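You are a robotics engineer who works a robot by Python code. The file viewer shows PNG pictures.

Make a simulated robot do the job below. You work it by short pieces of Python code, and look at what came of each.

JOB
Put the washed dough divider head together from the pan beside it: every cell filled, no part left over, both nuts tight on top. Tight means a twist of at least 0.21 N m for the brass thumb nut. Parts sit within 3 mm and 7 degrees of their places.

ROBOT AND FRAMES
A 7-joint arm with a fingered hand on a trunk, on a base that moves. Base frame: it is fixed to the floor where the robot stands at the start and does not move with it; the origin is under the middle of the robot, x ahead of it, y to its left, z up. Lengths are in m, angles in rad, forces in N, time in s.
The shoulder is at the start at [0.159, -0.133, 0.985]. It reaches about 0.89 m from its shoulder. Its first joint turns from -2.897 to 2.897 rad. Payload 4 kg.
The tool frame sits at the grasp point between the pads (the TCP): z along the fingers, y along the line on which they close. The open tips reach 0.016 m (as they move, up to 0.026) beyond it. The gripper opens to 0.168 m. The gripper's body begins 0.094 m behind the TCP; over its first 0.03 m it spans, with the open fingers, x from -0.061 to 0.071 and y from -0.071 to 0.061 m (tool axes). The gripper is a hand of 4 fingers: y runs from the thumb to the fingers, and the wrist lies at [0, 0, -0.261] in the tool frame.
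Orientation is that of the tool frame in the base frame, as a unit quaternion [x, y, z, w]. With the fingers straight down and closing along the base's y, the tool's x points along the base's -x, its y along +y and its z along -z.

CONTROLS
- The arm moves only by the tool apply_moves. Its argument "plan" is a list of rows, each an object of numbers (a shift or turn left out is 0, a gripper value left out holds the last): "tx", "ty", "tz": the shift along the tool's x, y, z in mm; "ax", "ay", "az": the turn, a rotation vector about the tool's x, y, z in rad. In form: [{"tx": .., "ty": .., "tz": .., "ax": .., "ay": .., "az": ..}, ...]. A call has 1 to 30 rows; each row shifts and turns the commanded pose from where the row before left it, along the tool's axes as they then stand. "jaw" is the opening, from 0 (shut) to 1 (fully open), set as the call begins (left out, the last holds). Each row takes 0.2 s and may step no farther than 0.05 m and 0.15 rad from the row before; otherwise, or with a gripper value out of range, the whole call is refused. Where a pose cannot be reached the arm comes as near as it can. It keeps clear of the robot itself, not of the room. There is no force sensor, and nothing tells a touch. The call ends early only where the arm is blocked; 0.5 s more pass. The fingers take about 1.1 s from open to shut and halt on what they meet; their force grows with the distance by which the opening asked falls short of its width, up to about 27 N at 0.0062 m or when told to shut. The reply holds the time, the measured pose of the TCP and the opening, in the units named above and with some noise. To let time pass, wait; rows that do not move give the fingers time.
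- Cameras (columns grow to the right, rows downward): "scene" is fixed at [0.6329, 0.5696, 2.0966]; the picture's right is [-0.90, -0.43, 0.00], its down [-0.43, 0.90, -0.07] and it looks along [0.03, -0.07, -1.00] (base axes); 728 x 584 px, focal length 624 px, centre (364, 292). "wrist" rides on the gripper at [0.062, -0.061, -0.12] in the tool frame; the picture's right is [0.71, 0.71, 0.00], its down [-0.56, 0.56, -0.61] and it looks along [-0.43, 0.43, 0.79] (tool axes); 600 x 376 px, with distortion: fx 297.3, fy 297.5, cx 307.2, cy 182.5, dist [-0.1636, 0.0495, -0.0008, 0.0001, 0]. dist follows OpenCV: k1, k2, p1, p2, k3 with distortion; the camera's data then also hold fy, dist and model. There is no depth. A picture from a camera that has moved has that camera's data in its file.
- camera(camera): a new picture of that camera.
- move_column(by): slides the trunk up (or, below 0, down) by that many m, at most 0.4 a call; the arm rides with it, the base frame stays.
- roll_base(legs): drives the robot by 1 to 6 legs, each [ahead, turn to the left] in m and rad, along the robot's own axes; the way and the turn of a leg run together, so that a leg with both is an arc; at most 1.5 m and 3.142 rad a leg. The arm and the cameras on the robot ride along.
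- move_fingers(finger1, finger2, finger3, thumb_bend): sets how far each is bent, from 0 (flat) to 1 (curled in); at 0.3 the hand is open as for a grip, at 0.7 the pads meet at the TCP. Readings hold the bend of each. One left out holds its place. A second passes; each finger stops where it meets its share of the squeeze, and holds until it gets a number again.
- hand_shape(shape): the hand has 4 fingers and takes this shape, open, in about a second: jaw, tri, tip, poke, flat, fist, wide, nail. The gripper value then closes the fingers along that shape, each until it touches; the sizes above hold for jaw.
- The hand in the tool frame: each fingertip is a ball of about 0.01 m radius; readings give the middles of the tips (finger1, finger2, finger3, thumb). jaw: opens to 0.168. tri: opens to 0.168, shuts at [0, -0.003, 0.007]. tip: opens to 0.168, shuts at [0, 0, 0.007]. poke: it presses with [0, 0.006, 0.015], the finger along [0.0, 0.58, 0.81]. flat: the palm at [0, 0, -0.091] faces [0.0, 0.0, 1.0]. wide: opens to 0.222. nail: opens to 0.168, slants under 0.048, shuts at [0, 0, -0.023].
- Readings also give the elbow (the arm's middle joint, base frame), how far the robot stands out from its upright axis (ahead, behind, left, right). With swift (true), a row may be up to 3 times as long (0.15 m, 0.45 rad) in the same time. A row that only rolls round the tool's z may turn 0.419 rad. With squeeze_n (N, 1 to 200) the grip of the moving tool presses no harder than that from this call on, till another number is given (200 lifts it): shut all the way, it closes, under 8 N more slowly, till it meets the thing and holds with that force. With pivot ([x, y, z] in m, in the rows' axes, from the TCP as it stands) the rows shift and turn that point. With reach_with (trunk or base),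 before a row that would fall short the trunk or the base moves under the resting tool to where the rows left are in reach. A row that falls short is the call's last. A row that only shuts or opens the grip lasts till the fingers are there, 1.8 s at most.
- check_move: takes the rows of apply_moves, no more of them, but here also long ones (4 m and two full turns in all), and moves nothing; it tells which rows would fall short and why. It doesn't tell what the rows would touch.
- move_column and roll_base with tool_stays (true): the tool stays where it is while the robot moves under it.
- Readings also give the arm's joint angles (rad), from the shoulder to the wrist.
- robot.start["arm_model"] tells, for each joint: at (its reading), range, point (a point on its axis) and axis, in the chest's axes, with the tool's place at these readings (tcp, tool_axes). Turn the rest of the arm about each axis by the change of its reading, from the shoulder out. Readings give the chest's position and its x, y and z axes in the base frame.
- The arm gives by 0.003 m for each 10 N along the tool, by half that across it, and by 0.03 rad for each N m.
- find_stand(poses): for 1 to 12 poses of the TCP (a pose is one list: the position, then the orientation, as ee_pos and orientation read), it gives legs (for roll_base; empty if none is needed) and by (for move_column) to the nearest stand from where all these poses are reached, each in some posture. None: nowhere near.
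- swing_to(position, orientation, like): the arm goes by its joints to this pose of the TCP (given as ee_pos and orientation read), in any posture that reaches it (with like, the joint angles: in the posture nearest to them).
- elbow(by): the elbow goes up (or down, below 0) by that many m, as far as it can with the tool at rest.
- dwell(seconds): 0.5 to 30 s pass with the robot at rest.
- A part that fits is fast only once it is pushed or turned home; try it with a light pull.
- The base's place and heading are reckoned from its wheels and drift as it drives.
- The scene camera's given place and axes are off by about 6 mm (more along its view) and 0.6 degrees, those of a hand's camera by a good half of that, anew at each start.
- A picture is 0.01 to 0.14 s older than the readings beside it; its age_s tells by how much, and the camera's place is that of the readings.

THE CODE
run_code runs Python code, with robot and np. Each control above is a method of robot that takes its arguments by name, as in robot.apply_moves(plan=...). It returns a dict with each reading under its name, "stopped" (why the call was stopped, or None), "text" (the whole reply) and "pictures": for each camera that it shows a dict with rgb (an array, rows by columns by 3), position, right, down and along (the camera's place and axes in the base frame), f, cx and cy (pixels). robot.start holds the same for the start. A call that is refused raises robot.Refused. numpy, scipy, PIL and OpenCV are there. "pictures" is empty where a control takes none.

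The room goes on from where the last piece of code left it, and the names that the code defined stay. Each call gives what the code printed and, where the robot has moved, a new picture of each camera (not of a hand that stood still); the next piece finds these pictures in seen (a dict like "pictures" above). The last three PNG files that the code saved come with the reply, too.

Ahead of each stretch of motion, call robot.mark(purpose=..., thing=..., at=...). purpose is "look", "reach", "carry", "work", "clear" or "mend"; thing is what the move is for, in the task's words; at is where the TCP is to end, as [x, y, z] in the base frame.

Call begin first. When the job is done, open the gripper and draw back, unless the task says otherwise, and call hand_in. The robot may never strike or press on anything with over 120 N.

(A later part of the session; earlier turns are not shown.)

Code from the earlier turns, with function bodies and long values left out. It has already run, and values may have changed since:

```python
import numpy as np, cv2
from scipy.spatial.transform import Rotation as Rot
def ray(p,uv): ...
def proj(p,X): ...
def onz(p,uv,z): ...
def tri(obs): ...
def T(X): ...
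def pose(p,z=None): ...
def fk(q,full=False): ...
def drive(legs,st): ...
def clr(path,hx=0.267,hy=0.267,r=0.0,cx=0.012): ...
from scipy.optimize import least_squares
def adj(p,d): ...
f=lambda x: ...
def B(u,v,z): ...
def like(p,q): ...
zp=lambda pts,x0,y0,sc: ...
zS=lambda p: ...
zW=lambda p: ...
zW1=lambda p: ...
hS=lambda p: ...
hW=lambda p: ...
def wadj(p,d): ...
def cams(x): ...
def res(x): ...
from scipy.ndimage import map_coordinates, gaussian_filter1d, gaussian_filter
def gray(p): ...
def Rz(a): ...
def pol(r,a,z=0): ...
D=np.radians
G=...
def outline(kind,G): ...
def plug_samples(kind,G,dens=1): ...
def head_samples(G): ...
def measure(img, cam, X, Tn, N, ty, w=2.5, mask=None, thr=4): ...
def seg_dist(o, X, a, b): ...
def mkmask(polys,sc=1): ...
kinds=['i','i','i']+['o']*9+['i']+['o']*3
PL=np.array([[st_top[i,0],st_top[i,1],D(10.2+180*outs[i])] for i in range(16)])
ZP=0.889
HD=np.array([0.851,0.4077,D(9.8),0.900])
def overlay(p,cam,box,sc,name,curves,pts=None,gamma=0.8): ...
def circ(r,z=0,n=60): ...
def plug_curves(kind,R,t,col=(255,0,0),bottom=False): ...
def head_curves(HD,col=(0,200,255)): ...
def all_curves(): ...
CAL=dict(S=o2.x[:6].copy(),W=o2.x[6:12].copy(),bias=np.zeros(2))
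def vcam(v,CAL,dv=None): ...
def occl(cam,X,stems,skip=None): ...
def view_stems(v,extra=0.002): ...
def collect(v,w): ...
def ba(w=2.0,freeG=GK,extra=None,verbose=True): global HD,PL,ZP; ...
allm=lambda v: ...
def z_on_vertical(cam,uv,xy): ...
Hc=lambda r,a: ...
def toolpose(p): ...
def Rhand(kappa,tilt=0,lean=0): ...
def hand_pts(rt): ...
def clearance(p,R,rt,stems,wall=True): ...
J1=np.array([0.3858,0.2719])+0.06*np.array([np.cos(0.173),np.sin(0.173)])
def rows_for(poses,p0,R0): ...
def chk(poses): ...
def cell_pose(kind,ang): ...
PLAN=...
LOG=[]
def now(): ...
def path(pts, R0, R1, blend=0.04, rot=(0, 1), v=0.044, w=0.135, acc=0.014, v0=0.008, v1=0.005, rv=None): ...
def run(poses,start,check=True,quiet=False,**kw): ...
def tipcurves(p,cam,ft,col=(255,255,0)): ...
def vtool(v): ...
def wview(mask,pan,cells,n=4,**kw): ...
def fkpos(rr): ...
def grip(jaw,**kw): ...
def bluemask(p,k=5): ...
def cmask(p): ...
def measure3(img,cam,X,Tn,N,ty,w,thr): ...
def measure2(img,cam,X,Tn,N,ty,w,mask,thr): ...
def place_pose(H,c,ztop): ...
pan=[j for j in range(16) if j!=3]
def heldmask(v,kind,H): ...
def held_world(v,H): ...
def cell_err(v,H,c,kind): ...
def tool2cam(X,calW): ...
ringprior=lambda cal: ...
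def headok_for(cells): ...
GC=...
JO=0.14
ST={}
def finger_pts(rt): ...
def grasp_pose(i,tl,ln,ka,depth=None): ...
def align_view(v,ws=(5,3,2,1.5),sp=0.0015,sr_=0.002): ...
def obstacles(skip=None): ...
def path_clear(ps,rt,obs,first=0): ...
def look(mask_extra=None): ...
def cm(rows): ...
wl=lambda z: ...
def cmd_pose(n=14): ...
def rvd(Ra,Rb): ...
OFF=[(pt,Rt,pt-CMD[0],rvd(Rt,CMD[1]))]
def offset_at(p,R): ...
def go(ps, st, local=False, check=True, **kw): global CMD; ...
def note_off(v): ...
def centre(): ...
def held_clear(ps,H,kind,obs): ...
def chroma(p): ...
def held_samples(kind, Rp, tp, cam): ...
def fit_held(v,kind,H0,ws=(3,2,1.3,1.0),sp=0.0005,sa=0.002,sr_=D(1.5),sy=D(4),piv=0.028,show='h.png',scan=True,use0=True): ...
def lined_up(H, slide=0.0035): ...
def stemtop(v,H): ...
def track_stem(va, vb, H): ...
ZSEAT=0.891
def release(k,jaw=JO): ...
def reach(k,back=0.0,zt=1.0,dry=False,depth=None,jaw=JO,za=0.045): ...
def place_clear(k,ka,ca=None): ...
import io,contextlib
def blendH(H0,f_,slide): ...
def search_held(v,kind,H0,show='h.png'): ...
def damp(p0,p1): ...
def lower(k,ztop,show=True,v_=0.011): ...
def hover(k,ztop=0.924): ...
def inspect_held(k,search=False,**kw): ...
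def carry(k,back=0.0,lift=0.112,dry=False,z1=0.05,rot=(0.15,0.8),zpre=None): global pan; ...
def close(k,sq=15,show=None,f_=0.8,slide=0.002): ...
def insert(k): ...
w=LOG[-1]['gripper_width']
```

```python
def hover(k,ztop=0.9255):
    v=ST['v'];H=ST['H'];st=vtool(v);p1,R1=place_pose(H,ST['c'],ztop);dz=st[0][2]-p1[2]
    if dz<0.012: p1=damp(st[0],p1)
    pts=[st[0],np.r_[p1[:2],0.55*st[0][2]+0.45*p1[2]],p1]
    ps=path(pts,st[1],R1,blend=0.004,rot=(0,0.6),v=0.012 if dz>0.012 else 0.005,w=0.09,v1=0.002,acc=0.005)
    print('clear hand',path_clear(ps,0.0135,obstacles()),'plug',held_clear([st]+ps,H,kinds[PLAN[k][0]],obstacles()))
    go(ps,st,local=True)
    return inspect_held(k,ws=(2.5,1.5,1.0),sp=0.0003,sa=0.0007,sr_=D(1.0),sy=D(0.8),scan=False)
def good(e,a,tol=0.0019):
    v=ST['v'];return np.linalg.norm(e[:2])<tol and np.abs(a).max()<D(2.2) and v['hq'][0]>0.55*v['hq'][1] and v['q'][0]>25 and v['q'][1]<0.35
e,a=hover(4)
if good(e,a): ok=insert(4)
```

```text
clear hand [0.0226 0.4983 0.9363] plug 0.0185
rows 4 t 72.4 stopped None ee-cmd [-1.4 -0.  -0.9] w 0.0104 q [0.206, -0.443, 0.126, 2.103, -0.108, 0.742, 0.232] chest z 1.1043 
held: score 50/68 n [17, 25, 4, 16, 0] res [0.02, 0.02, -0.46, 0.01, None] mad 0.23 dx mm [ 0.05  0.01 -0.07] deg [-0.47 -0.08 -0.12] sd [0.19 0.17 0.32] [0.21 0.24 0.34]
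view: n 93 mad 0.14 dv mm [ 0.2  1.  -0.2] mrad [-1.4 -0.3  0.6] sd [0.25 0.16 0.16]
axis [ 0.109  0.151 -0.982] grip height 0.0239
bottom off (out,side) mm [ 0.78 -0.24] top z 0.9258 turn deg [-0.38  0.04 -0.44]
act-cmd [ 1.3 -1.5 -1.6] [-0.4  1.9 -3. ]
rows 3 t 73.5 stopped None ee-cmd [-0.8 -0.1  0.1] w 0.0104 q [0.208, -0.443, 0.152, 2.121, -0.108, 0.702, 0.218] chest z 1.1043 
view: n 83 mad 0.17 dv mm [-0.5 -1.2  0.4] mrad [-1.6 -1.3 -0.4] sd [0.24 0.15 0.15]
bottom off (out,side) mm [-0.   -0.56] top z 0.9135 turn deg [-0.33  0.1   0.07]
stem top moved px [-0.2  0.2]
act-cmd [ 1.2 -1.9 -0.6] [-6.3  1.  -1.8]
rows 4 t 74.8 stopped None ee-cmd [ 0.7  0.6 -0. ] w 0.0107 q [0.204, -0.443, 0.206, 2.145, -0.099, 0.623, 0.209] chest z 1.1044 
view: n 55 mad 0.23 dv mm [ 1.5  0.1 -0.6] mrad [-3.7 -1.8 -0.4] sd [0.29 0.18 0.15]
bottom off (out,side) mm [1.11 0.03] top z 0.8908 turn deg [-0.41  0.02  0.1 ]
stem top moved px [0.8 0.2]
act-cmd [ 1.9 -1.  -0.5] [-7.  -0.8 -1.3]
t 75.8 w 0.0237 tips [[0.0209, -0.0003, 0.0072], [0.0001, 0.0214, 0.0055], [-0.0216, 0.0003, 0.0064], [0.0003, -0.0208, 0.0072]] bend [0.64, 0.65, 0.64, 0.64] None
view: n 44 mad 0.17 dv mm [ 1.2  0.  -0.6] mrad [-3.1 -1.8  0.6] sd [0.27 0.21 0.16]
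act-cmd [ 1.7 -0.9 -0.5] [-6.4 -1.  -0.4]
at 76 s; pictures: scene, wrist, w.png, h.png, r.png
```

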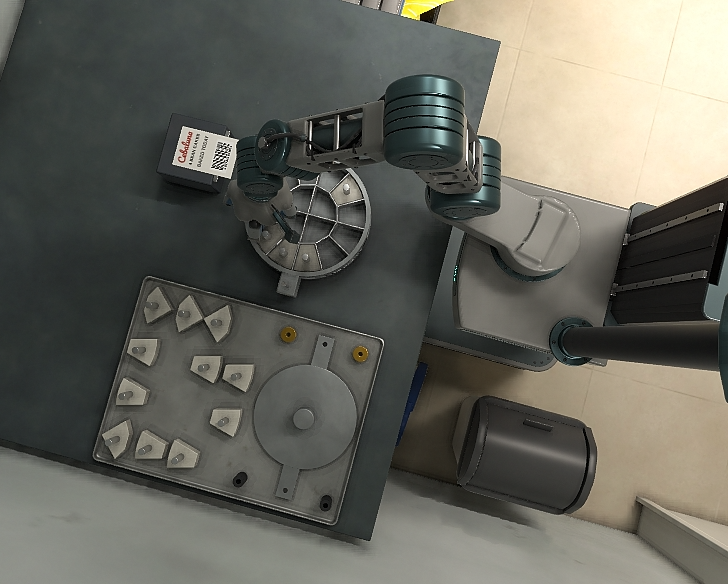

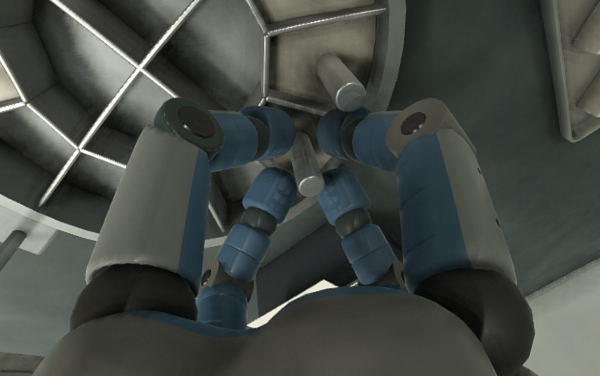

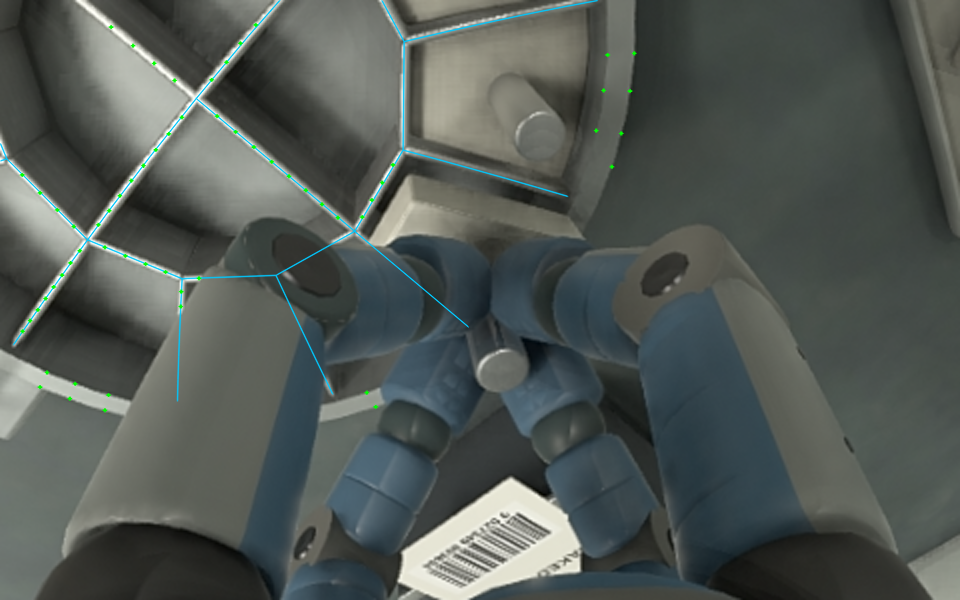

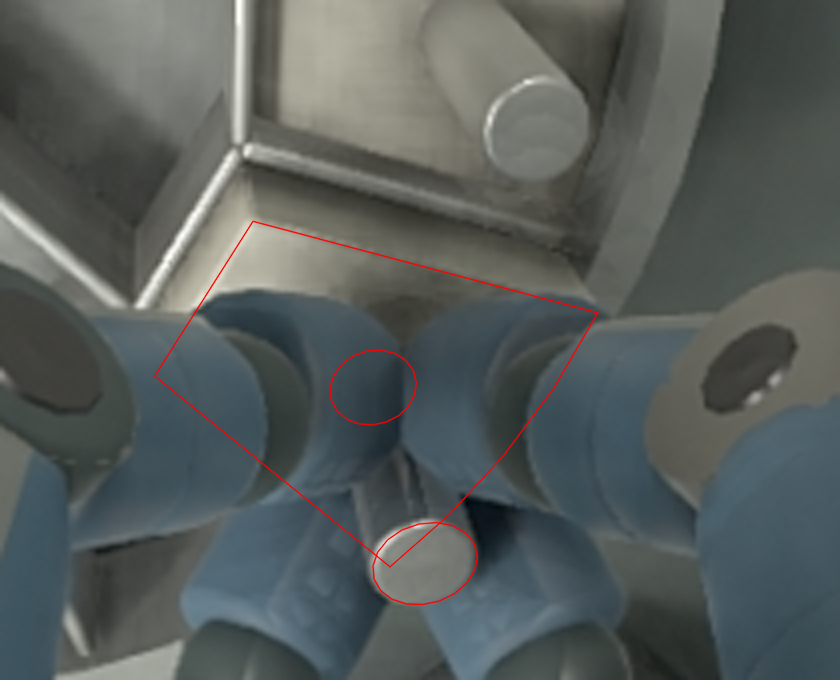

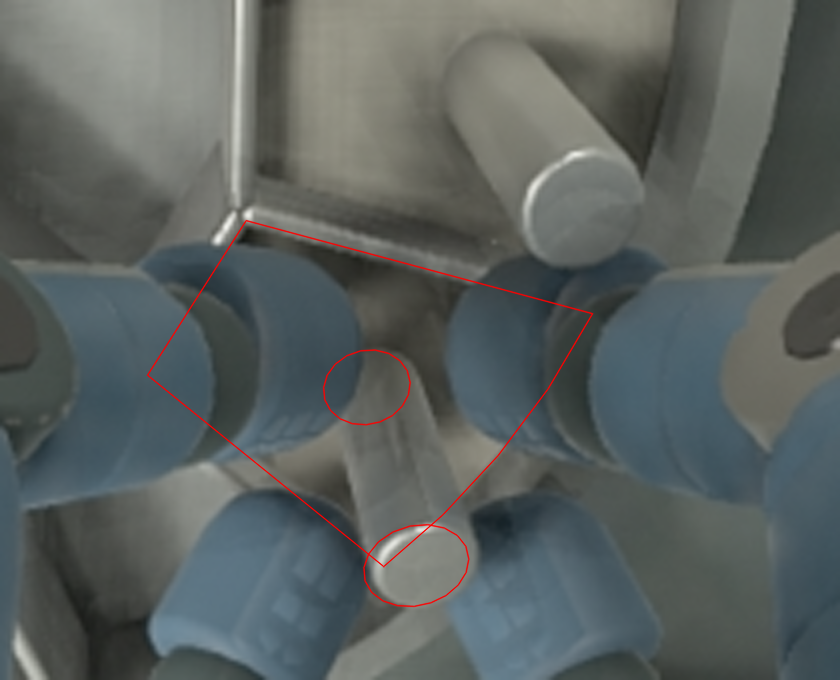

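```python
def insert(k,e=None):
    if e is None or np.linalg.norm(e[:2])>0.0014:
        d,z=lower(k,0.9125)
        if abs(d[1])>2.5 or abs(d[0])>2.5 or z>0.9148: print('CHECK');return False
    d,z=lower(k,ZSEAT-0.0003,show=False)
    if z>0.8935 or abs(d[1])>3: print('CHECK 2');return False
    release(k);return True
def fetch(k,back,zpre,e,lift=0.112,**kw):
    if np.linalg.norm(e[:2])>0.0035 or abs(e[2])>0.004: print('OFF CENTRE');return None
    close(k);w=LOG[-1]['gripper_width']
    ST['H'],ST['h']=blendH(ST['H0'],0.3 if w>0.008 else 0.85,0.001)
    return carry(k,back=back,zpre=zpre,lift=lift,**kw)
reach(5,back=0.035,dry=True)
e=reach(5,back=0.035)
ea=fetch(5,0.04,0.955,e)
```

```text
clear [0.0105 0.0146 0.8934] rows 17
every row is in reach
fingertips at the last pose, as now bent (base frame): [[0.865, 0.952, 0.917], [0.888, 0.933, 0.917], [0.87, 0.912, 0.907], [0.847, 0.93, 0.908]]
clear [0.0105 0.0146 0.8934] rows 17
rows 17 t 79.6 stopped None ee-cmd [-0.5  2.1  0.2] w 0.0237 q [-0.653, -0.229, 1.079, 0.726, 0.035, 1.026, 0.934] chest z 1.1048 
view: n 29 mad 0.20 dv mm [-1.1 -0.1  1.1] mrad [-0.4  0.5  0.8] sd [0.33 0.47 0.42]
act-cmd [-1.3  0.6  0.8] [ 0.2  0.5 -0.3]
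off target mm [-1.5  4.5  1.5] deg [ 0.18 -0.15 -0.03]
OFF CENTRE
at 80 s; pictures: scene, wrist, w.png
```

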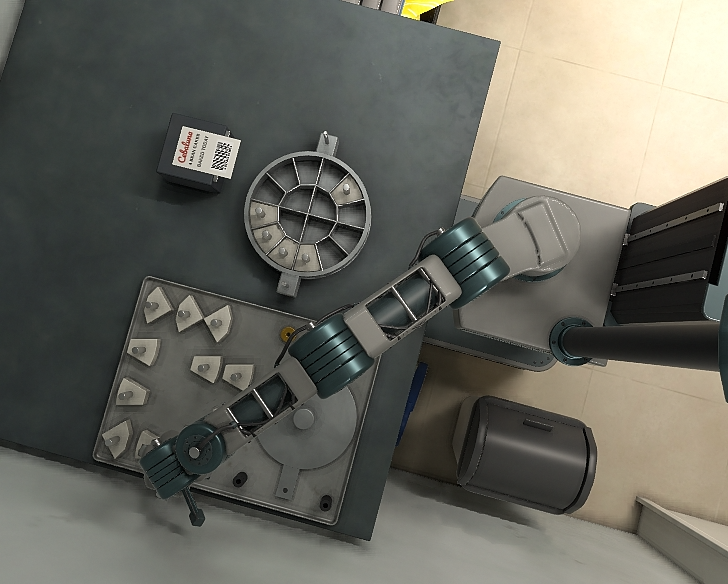

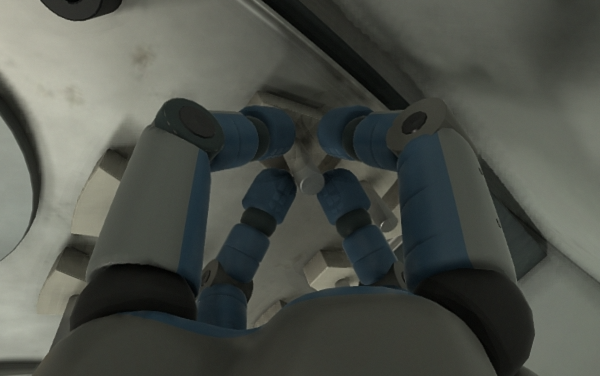

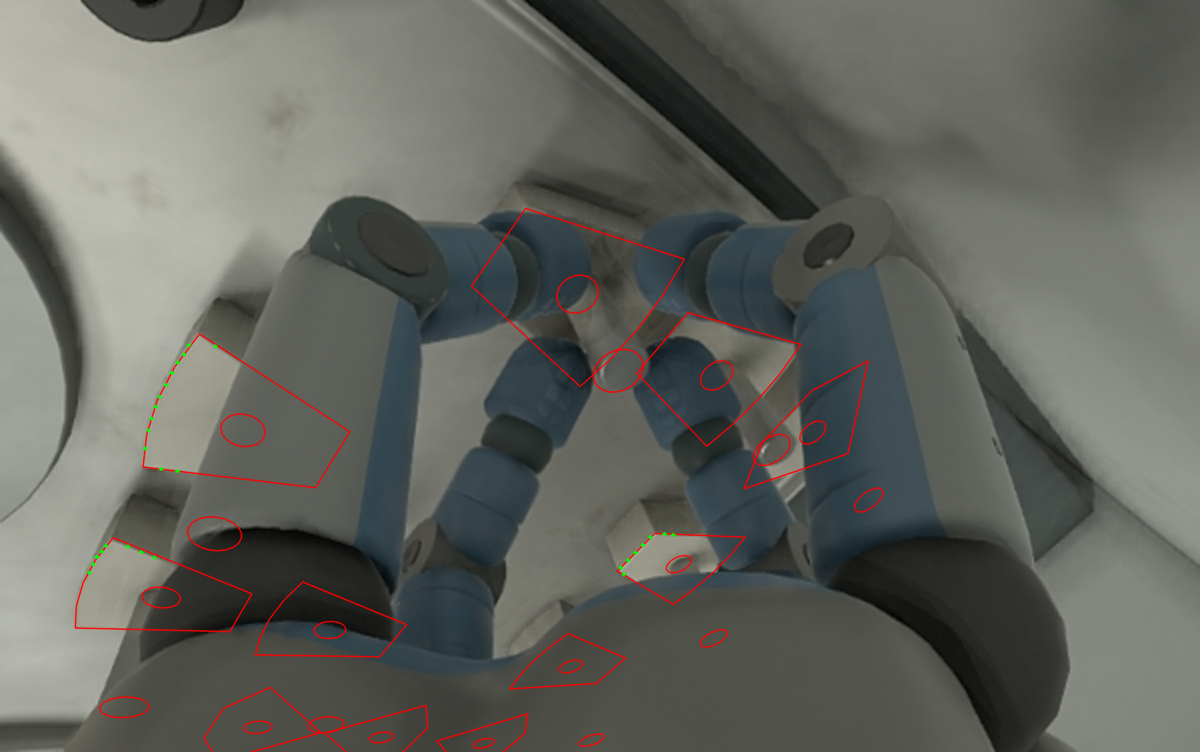

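```python
OFF.pop(0)
def centre():
    st=vtool(ST['v']);g,R=ST['g'];g2=damp(st[0],g);go(path([st[0],g2],st[1],R,v=0.005),st,local=True)
    v=look();pt,Rt=vtool(v);print('off target mm',((pt-g)*1e3).round(1));note_off(v);return pt-g
e=centre()
ea=fetch(5,0.04,0.955,e)
```

```text
rows 1 t 80.2 stopped None ee-cmd [-1.2  2.2  0.2] w 0.0237 q [-0.632, -0.246, 1.054, 0.78, 0.033, 0.997, 0.934] chest z 1.1048 
view: n 28 mad 0.16 dv mm [-2.   1.3  1. ] mrad [ 0.3 -0.4 -0.5] sd [0.32 0.45 0.4 ]
off target mm [-0.6 -0.6 -0.5]
act-cmd [-1.6 -1.   0.3] [ 4.6 -1.9 -0.8]
t 81.3 w 0.0078 tips [[0.0156, -0.0002, 0.006], [0.0006, 0.0147, 0.0069], [-0.0134, -0.0003, 0.0062], [0.0002, -0.0136, 0.0073]] bend [0.68, 0.68, 0.68, 0.68] None
view: n 32 mad 0.25 dv mm [-1.6  1.5  1.2] mrad [-0.6 -0.3 -1.3] sd [0.32 0.39 0.4 ]
ring - stem mm [-0.7 -0.3] grip height 0.0249
held: score 25/63 n [17, 9, 0, 4, 0] res [0.03, -0.02, None, 0.09, None] mad 0.19 dx mm [ 0.5  -0.14  0.22] deg [1.14 0.51 1.12] sd [0.34 0.26 0.61] [0.57 0.44 0.58]
clear hand [0.0287 0.015  0.9036] plug 0.0196 rows 19
rows 19 t 85.6 stopped None ee-cmd [-2.4 -0.5  1. ] w 0.0085 q [0.166, -0.316, 0.124, 1.967, -0.037, 1.005, 0.529] chest z 1.1045 
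best [(np.float64(45.4), np.float64(0.41), 0), (np.float64(45.3), np.float64(0.28), 0), (np.float64(44.4), np.float64(0.0), 0), (np.float64(44.1), np.float64(0.14), 0)]
held: score 47/65 n [19, 30, 0, 4, 0] res [0.0, -0.0, None, -0.01, None] mad 0.13 dx mm [0.02 0.01 0.05] deg [-0.01  0.09 -0.03] sd [0.29 0.2  0.59] [0.25 0.33 0.29]
view: n 69 mad 0.13 dv mm [ 1.1 -1.2 -0.7] mrad [-2.6  1.3  1. ] sd [0.37 0.32 0.22]
axis [ 0.146  0.149 -0.978] grip height 0.0234
bottom off (out,side) mm [-6.35 -5.07] top z 0.9579 turn deg [-5.7   7.44 -0.36]
act-cmd [ 0.8 -1.5 -1.1] [-1.6  0.3  4.2]
at 86 s; pictures: scene, wrist, h.png, w.png
```

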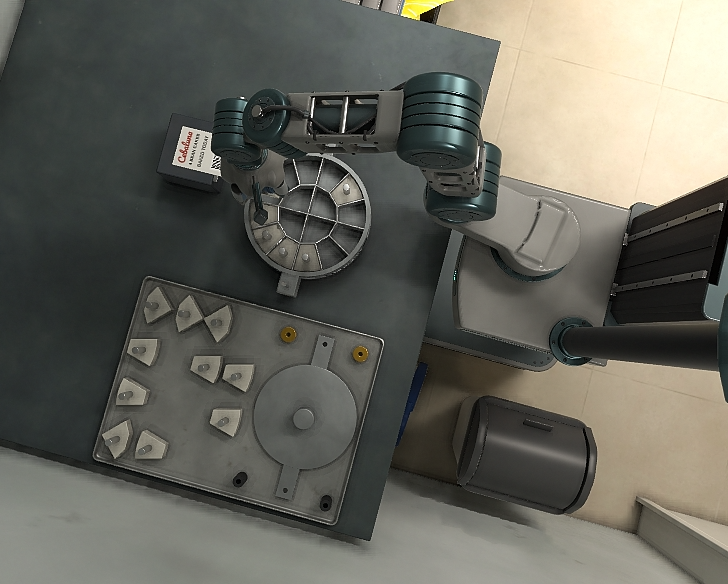

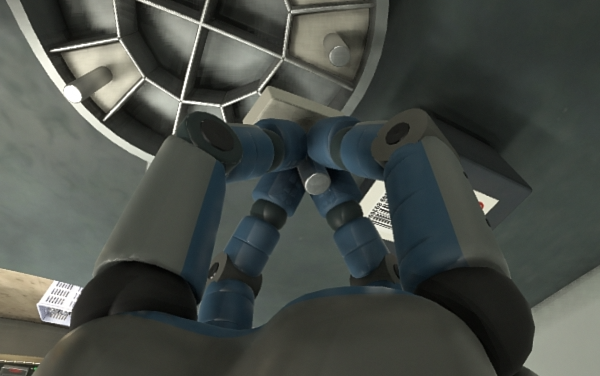

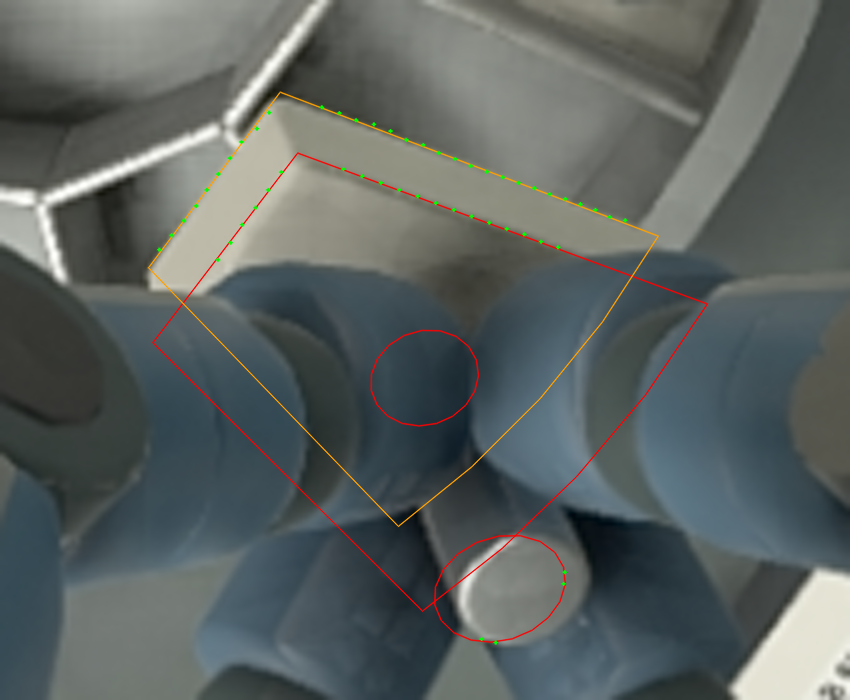

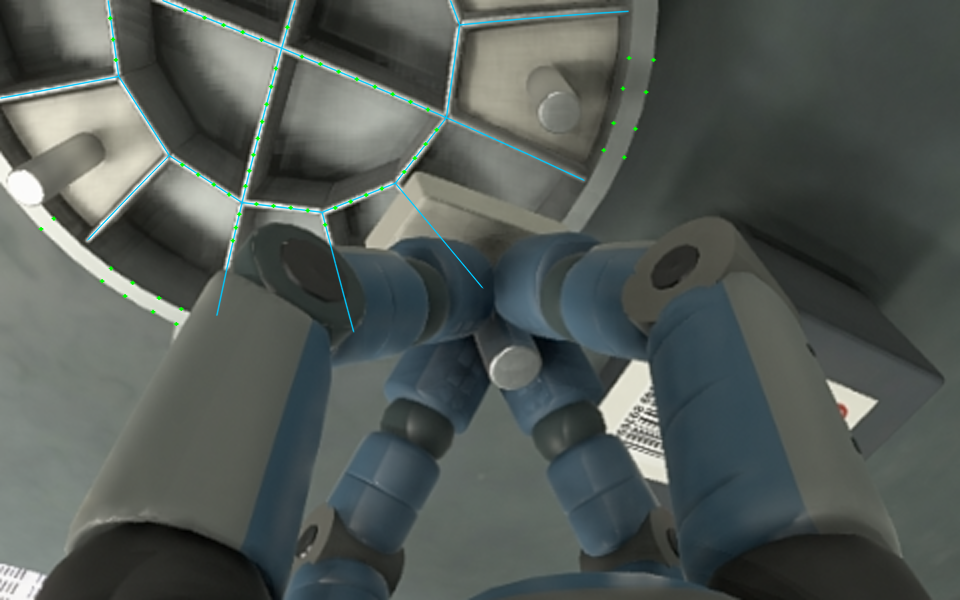

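```python
def find_stem(v,H,rng_=12):
    cam=vcam(v,CAL,np.zeros(6));pt,Rt=toolpose(v['p']);Rp,tp=Rt@H[0],pt+Rt@H[1];o_=(cam['position']-tp)@Rp
    aa=np.arctan2(o_[1],o_[0])+D(np.linspace(85,275,24));a=np.asarray(v['p']['rgb'],np.float32)
    s_=gaussian_filter(np.clip((a[...,0]-a[...,2])/(a.mean(2)+10)+0.3,0,0.3),0.6)
    ui=proj(cam,pol(G['sr']-0.0007,aa,G['sl'])@Rp.T+tp);uo=proj(cam,pol(G['sr']+0.0007,aa,G['sl'])@Rp.T+tp)
    dd=np.arange(-rng_,rng_+.1,0.5);DX,DY=np.meshgrid(dd,dd)
    val=lambda u:map_coordinates(s_,[u[:,1,None,None]+DY-0.5,u[:,0,None,None]+DX-0.5],order=1)
    sc=np.clip(val(ui)-val(uo),-0.1,0.12).mean(0);j=np.unravel_index(sc.argmax(),sc.shape)
    return stemtop(v,H)+[DX[j],DY[j]]
def snap_stem(v,H,h,u):
    # smallest change (shift, slide, lean) that puts the stem's top at u and keeps the plug's foot
    cam=vcam(v,CAL,np.zeros(6));pt,Rt=toolpose(v['p']);foot=lambda H:proj(cam,pt+Rt@(H[1]+H[0]@[0,0,-0.015]))[0];f0=foot(H)
    def Hx(x): R=H[0]@Rot.from_rotvec(np.r_[x[3:],0]).as_matrix();return R,H[1]+H[0]@([0,0,h]+x[:3])-R@[0,0,h]
    o_=least_squares(lambda x:np.r_[(stemtop(v,Hx(x))-u)/0.3,(foot(Hx(x))-f0)/0.5,x[:2]/0.001,x[2]/0.002,x[3:]/D(3)],np.zeros(5),x_scale=[1e-3]*3+[.02]*2);return Hx(o_.x)
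def search_held(v,kind,H0,show='h.png'):
    tl=np.degrees(np.arccos(np.clip(-H0[0][2,2],-1,1)));fs=np.linspace(-0.1,1.1,int(tl/2.5)+2) if tl>2 else [1.0];res_=[]
    u=find_stem(v,blendH(H0,0.5,0.002)[0],14)
    for f_ in fs:
        for sl in (-0.001,0.002,0.005):
            Hc,h=blendH(H0,f_,sl);Hc=snap_stem(v,Hc,h,u)
            try:
                with contextlib.redirect_stdout(io.StringIO()): H=fit_held(v,kind,Hc,ws=(3,2,1.2),sp=0.0008,sa=0.002,sr_=D(2.5),sy=D(3),piv=h,show=None,scan=False)
                h=(GC-H[1])@H[0][:,2];off=np.linalg.norm(H[1]+H[0][:,2]*h-GC)
                res_.append((v['hq'][0]-0.5*(off/0.0012)**2,f_,sl,H,h))
            except Exception as e: pass
    res_.sort(key=lambda t:-t[0]);print('stem at',u.round(1),'best',[(round(float(a),1),round(float(b),2),c_) for a,b,c_,_,_ in res_[:3]])
    _,_,_,H,h=res_[0]
    H=fit_held(v,kind,H,ws=(1.5,1.0),sp=0.0006,sa=0.001,sr_=D(1.5),sy=D(2),piv=h,show=show,scan=False);print('grip off',((H[1]+H[0][:,2]*h-GC)*1e3).round(1))
    return H,h
v=ST['v'];H,h=search_held(v,'o',ST['H0']);print('axis',H[0][:,2],h,'pan axis',ST['H0'][0][:,2],LOG[-1]['fingertips']);cell_err(v,H,ST['c'],'o')
```

```text
stem at [317.2 184.7] best [(53.3, 0.35, 0.005), (53.1, 0.35, 0.002), (52.8, 0.5, 0.005)]
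held: score 56/65 n [18, 30, 0, 16, 0] res [-0.02, 0.01, None, 0.07, None] mad 0.18 dx mm [ 0.12 -0.05 -0.15] deg [ 0.04  0.1  -0.05] sd [0.31 0.18 0.44] [0.21 0.34 0.28]
grip off [0.1 2.3 0.6]
axis [ 0.161   0.2038 -0.9657] 0.023946302306838217 pan axis [ 0.2389  0.1864 -0.953 ] [[0.0144, 0.0005, 0.0061], [-0.0003, 0.0135, 0.0057], [-0.0119, 0.0007, 0.0067], [0.0002, -0.0122, 0.0068]]
bottom off (out,side) mm [-6.72 -5.4 ] top z 0.9570 turn deg [-6.44 10.67 -1.53]
at 86 s; pictures: h.png
```

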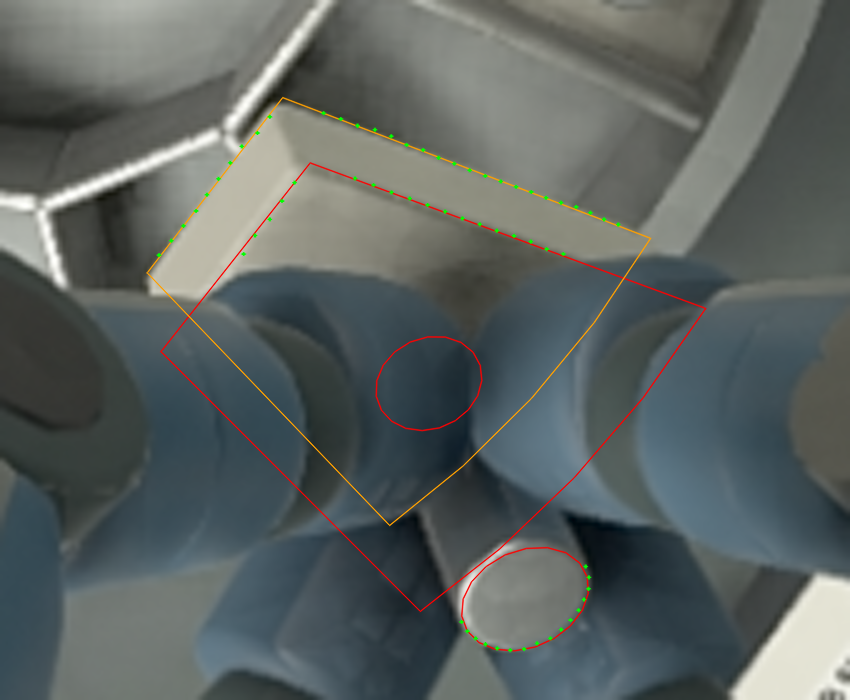

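```python
ST['H']=H;ST['h']=h
def fetch(k,back,zpre,e,lift=0.112,f_=None,**kw):
    if np.linalg.norm(e[:2])>0.0035 or abs(e[2])>0.004: print('OFF CENTRE');return None
    close(k);w=LOG[-1]['gripper_width']
    ST['H'],ST['h']=blendH(ST['H0'],f_ if f_ is not None else (0.2 if w>0.007 else 0.6),0.0005)
    return carry(k,back=back,zpre=zpre,lift=lift,**kw)
e,a=hover(5)
if good(e,a): ok=insert(5,e)
```

```text
clear hand [0.0231 0.5143 0.9359] plug 0.0192
rows 5 t 87.1 stopped None ee-cmd [ 0.5 -0.1 -0.8] w 0.0092 q [0.211, -0.351, 0.021, 2.255, -0.068, 0.611, 0.504] chest z 1.1045 
held: score 45/65 n [15, 26, 0, 16, 0] res [0.16, -0.05, None, 0.15, None] mad 0.20 dx mm [-0.21 -0.07 -0.03] deg [-0.39  0.63  0.02] sd [0.22 0.13 0.31] [0.19 0.29 0.32]
view: n 65 mad 0.13 dv mm [ 1.5  0.6 -0.2] mrad [-2.9 -0.5 -1.6] sd [0.31 0.22 0.18]
axis [ 0.168  0.214 -0.962] grip height 0.0241
bottom off (out,side) mm [0.57 0.05] top z 0.9244 turn deg [-0.55  0.81 -0.07]
act-cmd [ 2.3 -1.1 -2.1] [-4.2  3.6  2.5]
rows 5 t 88.6 stopped None ee-cmd [ 0.7 -0.5 -1. ] w 0.0087 q [0.213, -0.351, 0.093, 2.32, -0.065, 0.459, 0.494] chest z 1.1045 
view: n 51 mad 0.13 dv mm [ 1.8  0.5 -0.8] mrad [-3.8  0.8 -1.3] sd [0.28 0.16 0.18]
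bottom off (out,side) mm [ 0.49 -0.67] top z 0.8905 turn deg [-0.13  0.03 -0.22]
stem top moved px [ 2.4 -1.2]
act-cmd [ 2.2 -1.8 -2.4] [-6.4  4.3 -1.3]
t 89.9 w 0.0258 tips [[0.0207, -0.0001, 0.0062], [-0.0004, 0.0212, 0.0059], [-0.0208, -0.0001, 0.0056], [0.0, -0.0211, 0.0063]] bend [0.64, 0.64, 0.65, 0.64] None
view: n 37 mad 0.17 dv mm [ 0.9  0.9 -0.6] mrad [-1.5 -0.3 -1.7] sd [0.29 0.16 0.18]
act-cmd [ 1.9 -0.8 -1.8] [-2.3  1.7  0.1]
at 90 s; pictures: scene, wrist, h.png, w.png, r.png
```

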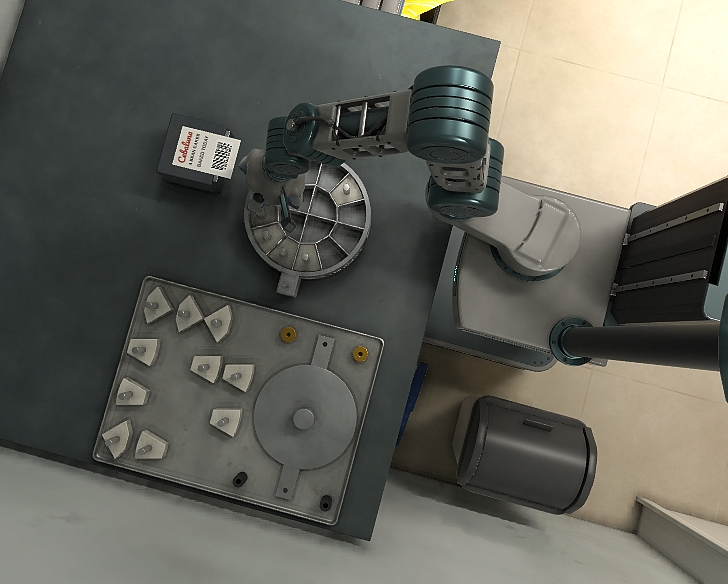

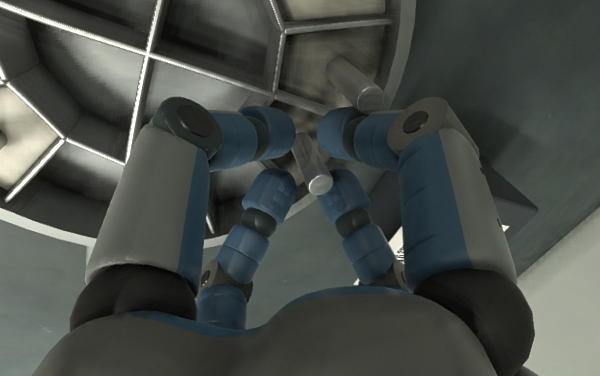

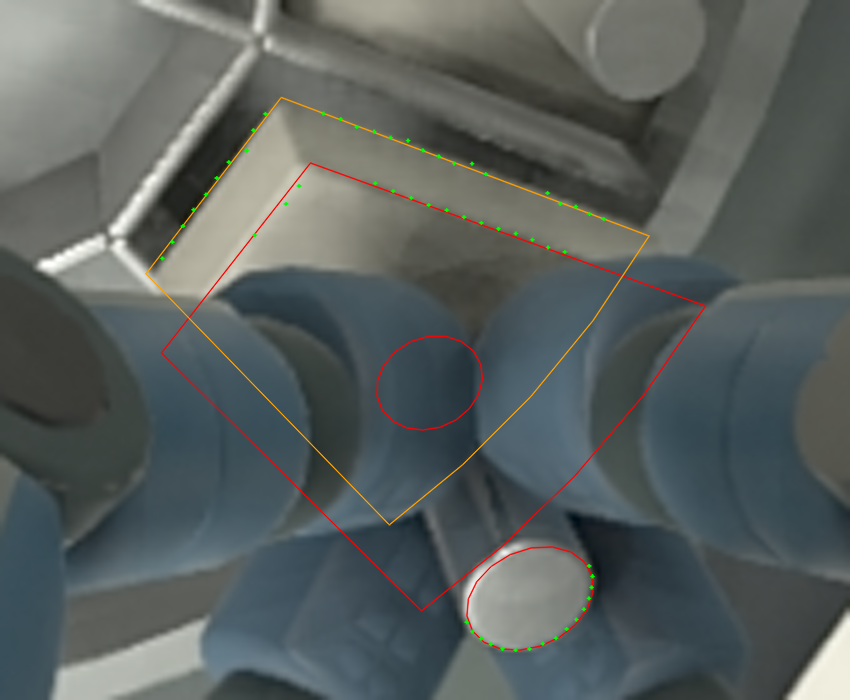

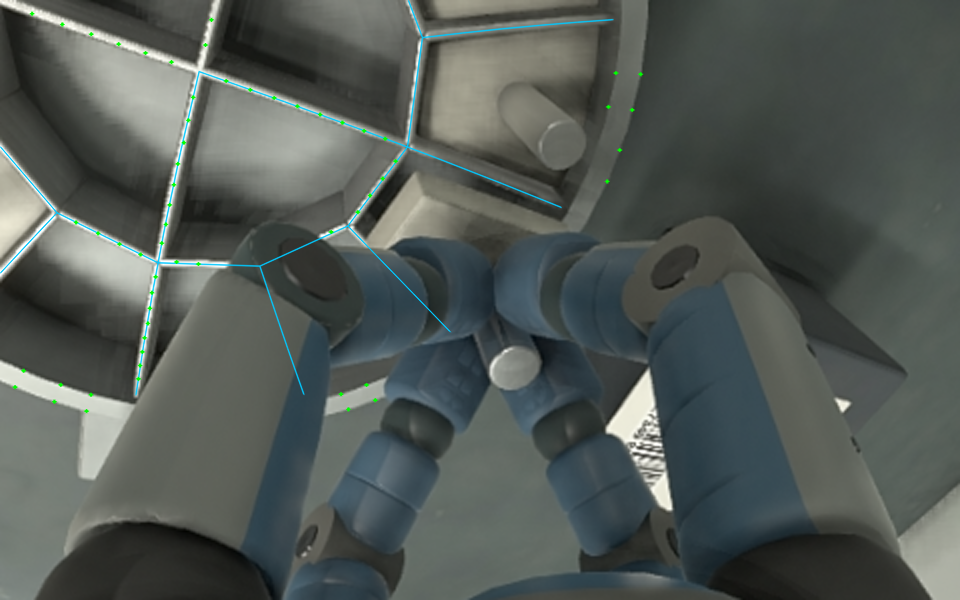

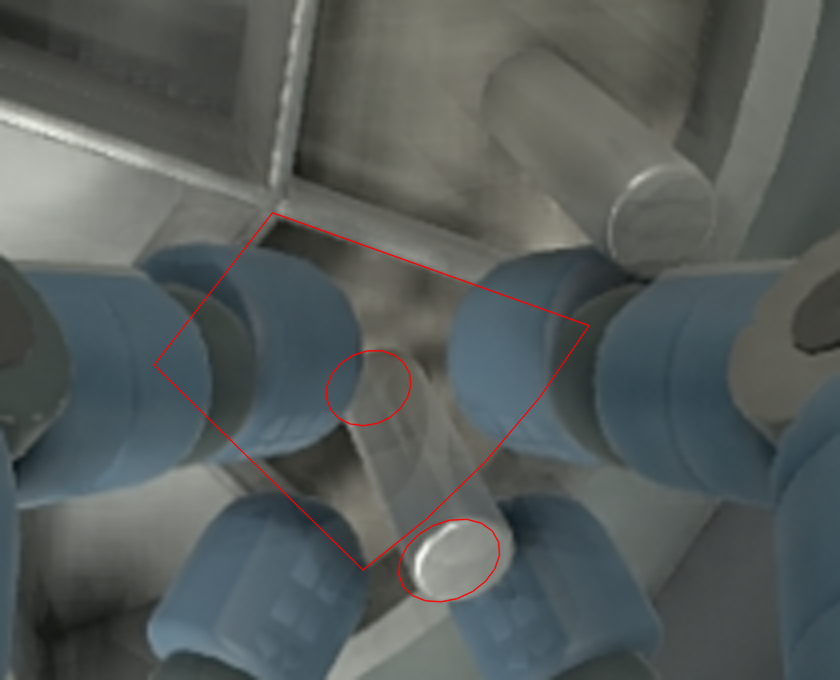

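```python
def reach(k,back=0.0,zt=1.0,dry=False,depth=None,jaw=JO,za=0.045,above=0.0):
    i,ca,tl,ln,ka=PLAN[k];g,R=grasp_pose(i,tl,ln,ka,depth);st=vtool(ST['v']);ge=g+[0,0,above]
    b=(J1-g[:2]);b=np.r_[b/np.linalg.norm(b)*back,0]
    pts=[st[0],np.r_[st[0][:2],zt],np.r_[g[:2],zt]+b]+([g+[0,0,za]] if back else [])+[ge]
    ps=path(pts,st[1],R,blend=[0.045,0.04,0.015][:len(pts)-2],rot=(0.1,0.8),v0=0.006,v1=0.003,acc=0.012)
    print('clear',path_clear(ps,0.0215,obstacles(i),1),'rows',len(ps))
    if dry: print(robot.check_move(plan=rows_for(ps+[(g,R)],*st))['text']);return
    robot.mark(purpose='reach',thing='inner plug' if kinds[i]=='i' else 'outer plug',at=g.round(4).tolist())
    go(ps,st,jaw=jaw);ST.update(g=(g,R),k=k);v=look();note_off(v)
    pt,Rt=vtool(v);print('off target mm',((pt-ge)*1e3).round(1),'deg',np.degrees(rvd(Rt,R)).round(2));show_pan(v)
    return pt-ge
def show_pan(v): overlay(v['p'],vcam(v,CAL),(0,0,600,376),2,'w.png',head_curves(HD)+sum([plug_curves(kinds[j],Rz(PL[j,2]),np.r_[PL[j,:2],ZP]) for j in pan],[]),allm(v) if v['ob'] else None,gamma=0.7)
def descend(jaw=0.17):
    st=vtool(ST['v']);g,R=ST['g'];g2=damp(st[0],g)
    go(path([st[0],np.r_[g2[:2],st[0][2]-0.006],g2],st[1],R,blend=0.002,v=0.011,acc=0.005,v0=0.003,v1=0.003),st,local=True,jaw=jaw)
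    v=look();pt,Rt=vtool(v);print('off target mm',((pt-g)*1e3).round(1));note_off(v);show_pan(v);return pt-g
# would the placing be in reach with the lean kept?
for k in (6,7):
    i,ca,tl,ln,ka=PLAN[k];g,R=grasp_pose(i,tl,ln,ka);H0=(R.T@Rz(PL[i,2]),R.T@(np.r_[PL[i,:2],ZP]-g));p2,R2=place_pose(H0,cell_pose('o',ca),ZSEAT)
    print(k,clearance(p2,R2,0.0215,obstacles(i)),chk([(g+[-0.05,-0.05,0.1],R),(g,R),(g+[-0.05,-0.05,0.1],R),(p2+[0,0,0.08],R2),(p2,R2)])[:200])
reach(6,back=0.04,above=0.03,dry=True)
e=reach(6,back=0.04,above=0.03)
```

```text
6 (np.float64(0.0067694388392790465), np.float64(0.5322400099995892), np.float64(0.8985098438553281)) every row is in reach
fingertips at the last pose, as now bent (base frame): [[0.936, 0.375, 0.924], [0.936, 0.345, 0.924], [0.909, 0.345, 0.911], [0.909, 0.374, 0.911]]
7 (np.float64(0.01671634999952401), np.float64(0.5452390882700309), np.float64(0.8981030401097242)) every row is in reach
fingertips at the last pose, as now bent (base frame): [[0.905, 0.339, 0.924], [0.894, 0.312, 0.924], [0.87, 0.322, 0.91], [0.881, 0.349, 0.91]]
clear [0.0109 0.1029 0.9215] rows 16
every row is in reach
fingertips at the last pose, as now bent (base frame): [[1.007, 0.888, 0.919], [1.028, 0.868, 0.919], [1.01, 0.849, 0.906], [0.989, 0.869, 0.906]]
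clear [0.0109 0.1029 0.9215] rows 16
rows 16 t 93.6 stopped None ee-cmd [-0.3  0.6 -1.2] w 0.0247 q [-0.497, -0.176, 1.059, 0.712, 0.024, 0.913, 0.803] chest z 1.1046 
view: n 66 mad 0.24 dv mm [-0.6 -0.1 -1.9] mrad [-1.9 -0.  -1.1] sd [0.33 0.27 0.2 ]
act-cmd [-0.2 -0.9 -2.2] [1.3 1.  2.6]
off target mm [ 0.1  1.  -0.8] deg [0.19 0.   0.21]
at 94 s; pictures: scene, wrist, w.png
```

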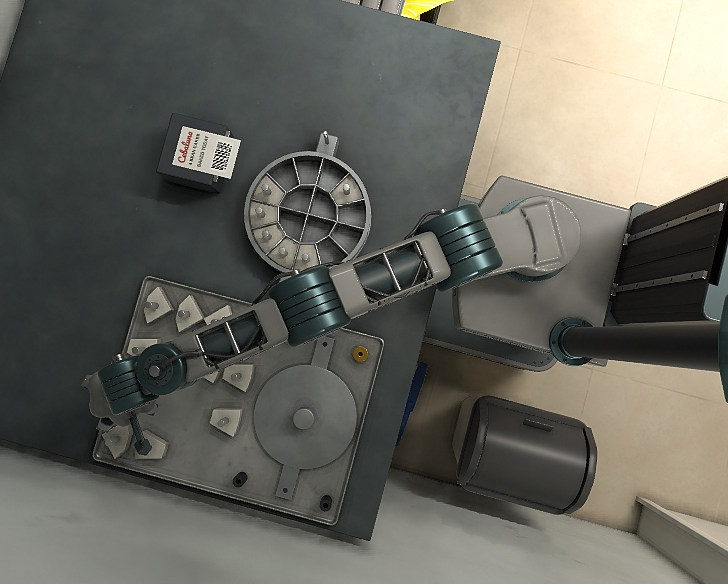

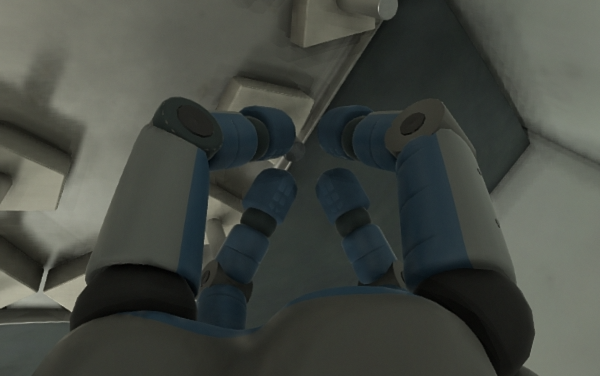

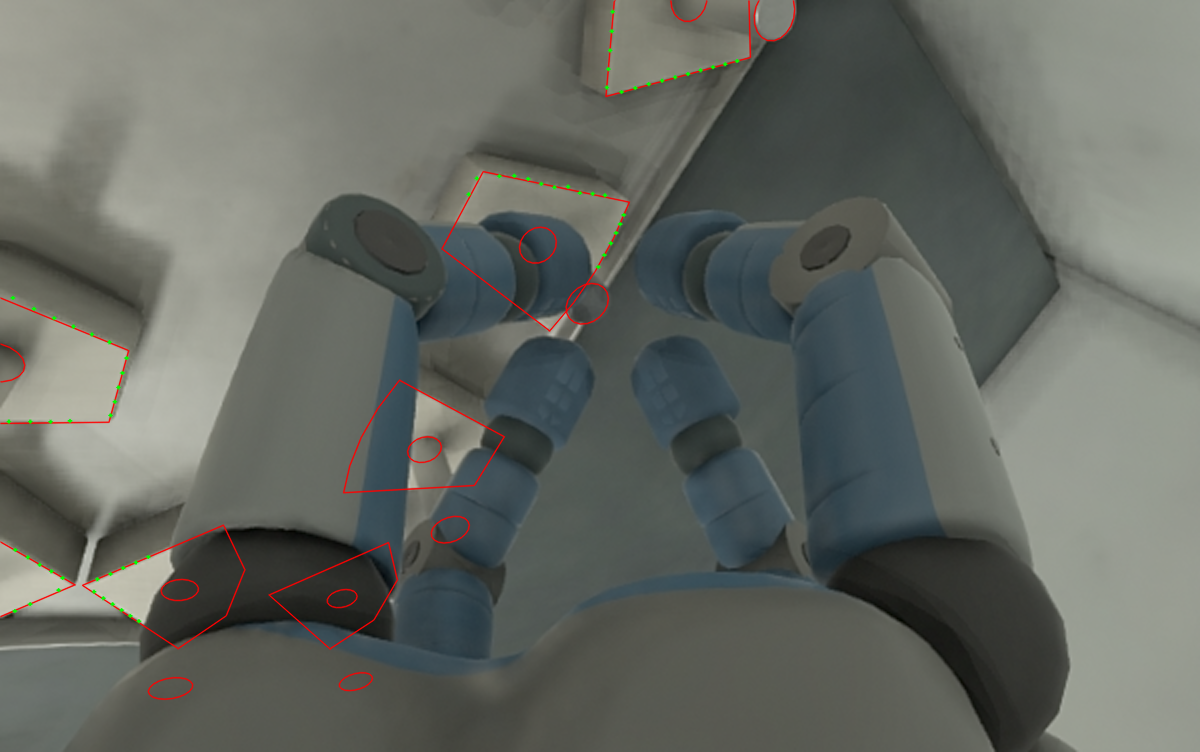

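```python
e=descend(0.165)
if np.linalg.norm(e[:2])<0.003: close(6,show='c.png')
```

```text
rows 4 t 94.9 stopped None ee-cmd [ 0.3  0.8 -0.1] w 0.0292 q [-0.49, -0.19, 1.086, 0.763, 0.037, 0.838, 0.805] chest z 1.1046 
view: n 32 mad 0.13 dv mm [-0.  -0.2  0.6] mrad [-2.3 -1.1 -4.2] sd [0.32 0.3  0.22]
off target mm [-0.2  0.6  0.5]
act-cmd [-0.4 -0.8 -1.6] [-0.7 -0.5 -2.8]
t 96.2 w 0.0115 tips [[0.0145, 0.0002, 0.0056], [-0.0002, 0.0142, 0.0068], [-0.0145, -0.0003, 0.0046], [-0.0003, -0.0136, 0.0061]] bend [0.68, 0.68, 0.68, 0.67] None
view: n 33 mad 0.12 dv mm [ 0.5 -0.9  0.6] mrad [-1.7 -0.8 -2.9] sd [0.31 0.24 0.19]
ring - stem mm [ 0.5 -0.1] grip height 0.0255
held: score 38/74 n [21, 8, 0, 16, 0] res [-0.03, 0.24, None, 0.05, None] mad 0.13 dx mm [-0.11  0.72  0.16] deg [-0.65  2.04 -0.8 ] sd [0.4  0.16 0.45] [0.31 0.47 0.42]
at 96 s; pictures: scene, wrist, w.png, c.png
```

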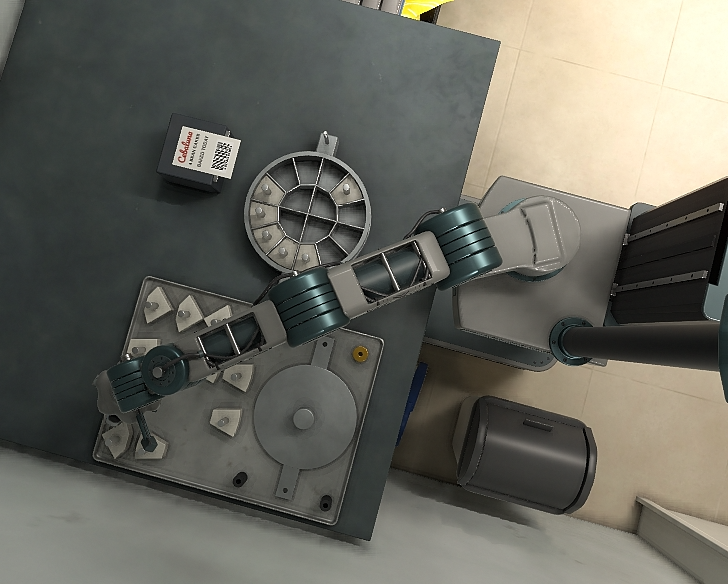

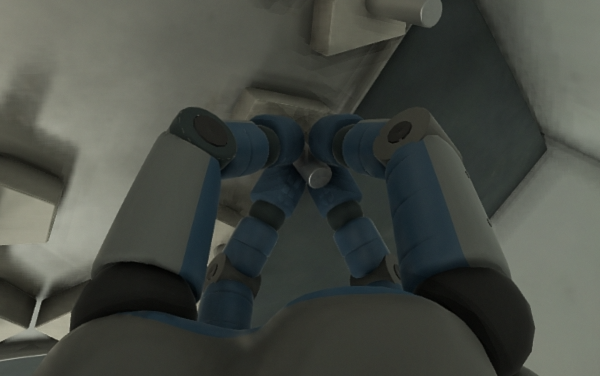

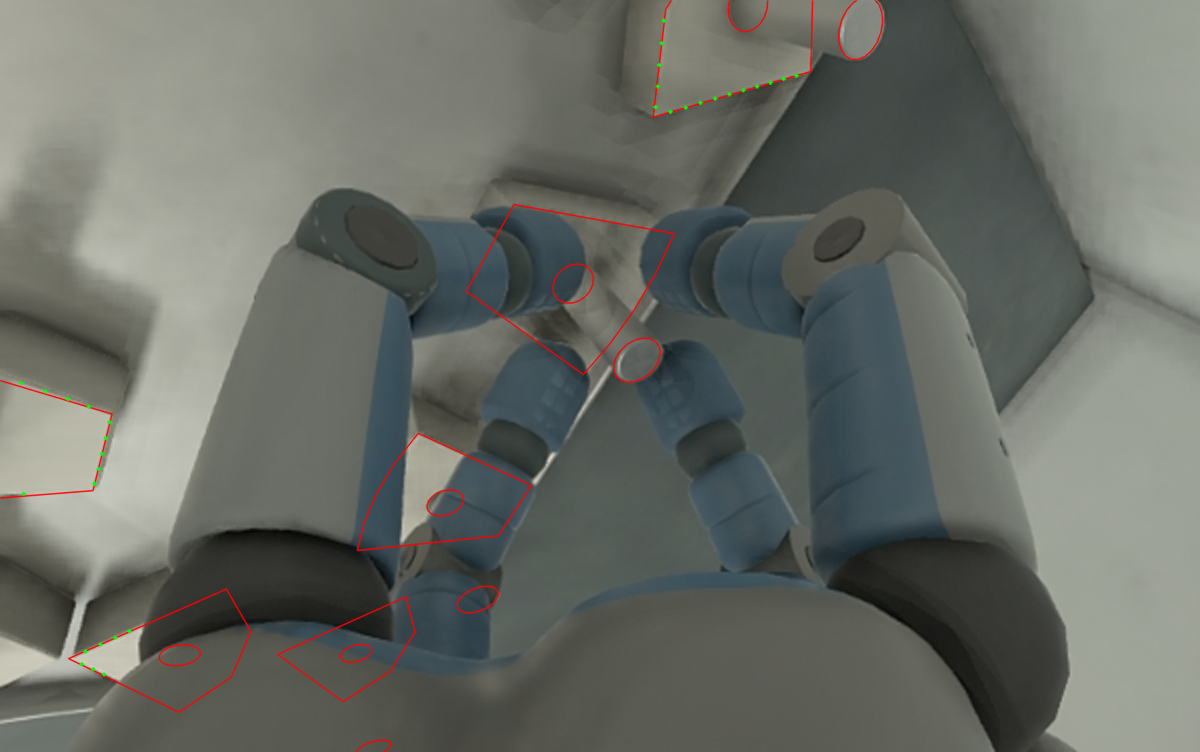

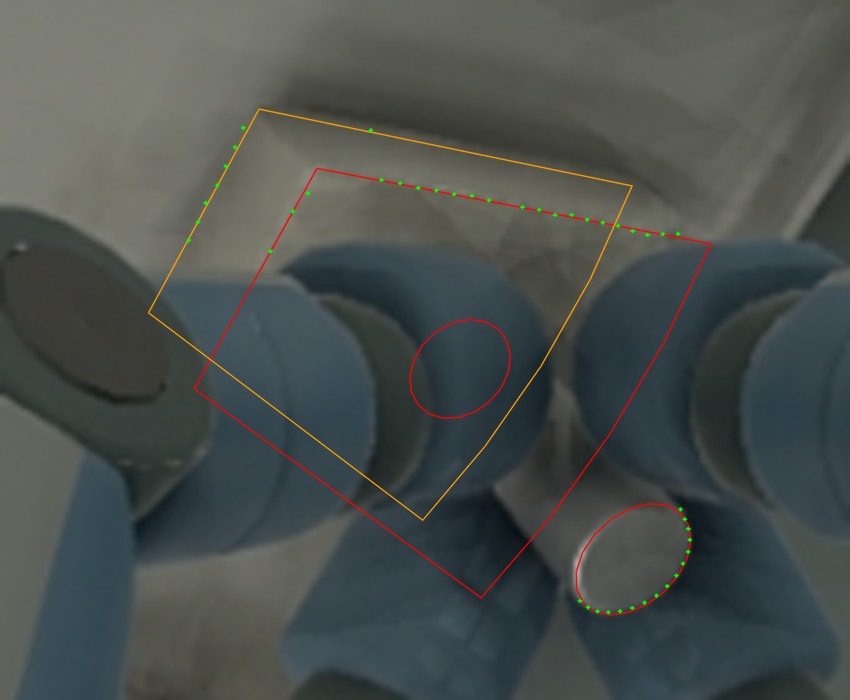

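```python
ST['H'],ST['h']=blendH(ST['H0'],0.2,0.0005)
carry(6,back=0.05,zpre=0.962,dry=True,z1=0.04)
ea=carry(6,back=0.05,zpre=0.962,z1=0.04)
```

```text
clear hand [0.0279 0.1025 0.9035] plug 0.0221 rows 18
every row is in reach
fingertips at the last pose, as now bent (base frame): [[0.934, 0.37, 0.993], [0.933, 0.35, 0.992], [0.915, 0.35, 0.986], [0.914, 0.37, 0.986]]
clear hand [0.0279 0.1025 0.9035] plug 0.0221 rows 18
rows 18 t 100.3 stopped None ee-cmd [-0.5 -0.6  0.8] w 0.011 q [0.145, -0.326, -0.25, 2.405, 0.145, 0.642, 1.025] chest z 1.1043 
stem at [315.8 179.2] best [(62.5, 0.34, 0.002), (62.1, 0.45, 0.005), (62.1, 0.34, 0.005)]
held: score 63/75 n [21, 30, 5, 16, 0] res [-0.09, 0.02, 0.01, -0.03, None] mad 0.14 dx mm [ 0.11 -0.06 -0.13] deg [ 0.05  0.1  -0.02] sd [0.32 0.17 0.41] [0.2  0.31 0.24]
grip off [0.  0.7 0.3]
view: n 70 mad 0.16 dv mm [ 1.4 -2.5  0.1] mrad [-1.7  0.   0.2] sd [0.34 0.36 0.18]
axis [ 0.217  0.262 -0.94 ] grip height 0.0267
bottom off (out,side) mm [0.98 0.56] top z 0.9615 turn deg [ 2.02  0.64 -0.98]
act-cmd [ 1.8 -2.5 -1.2] [1.3 6.8 1.7]
at 100 s; pictures: scene, wrist, h.png, w.png
```

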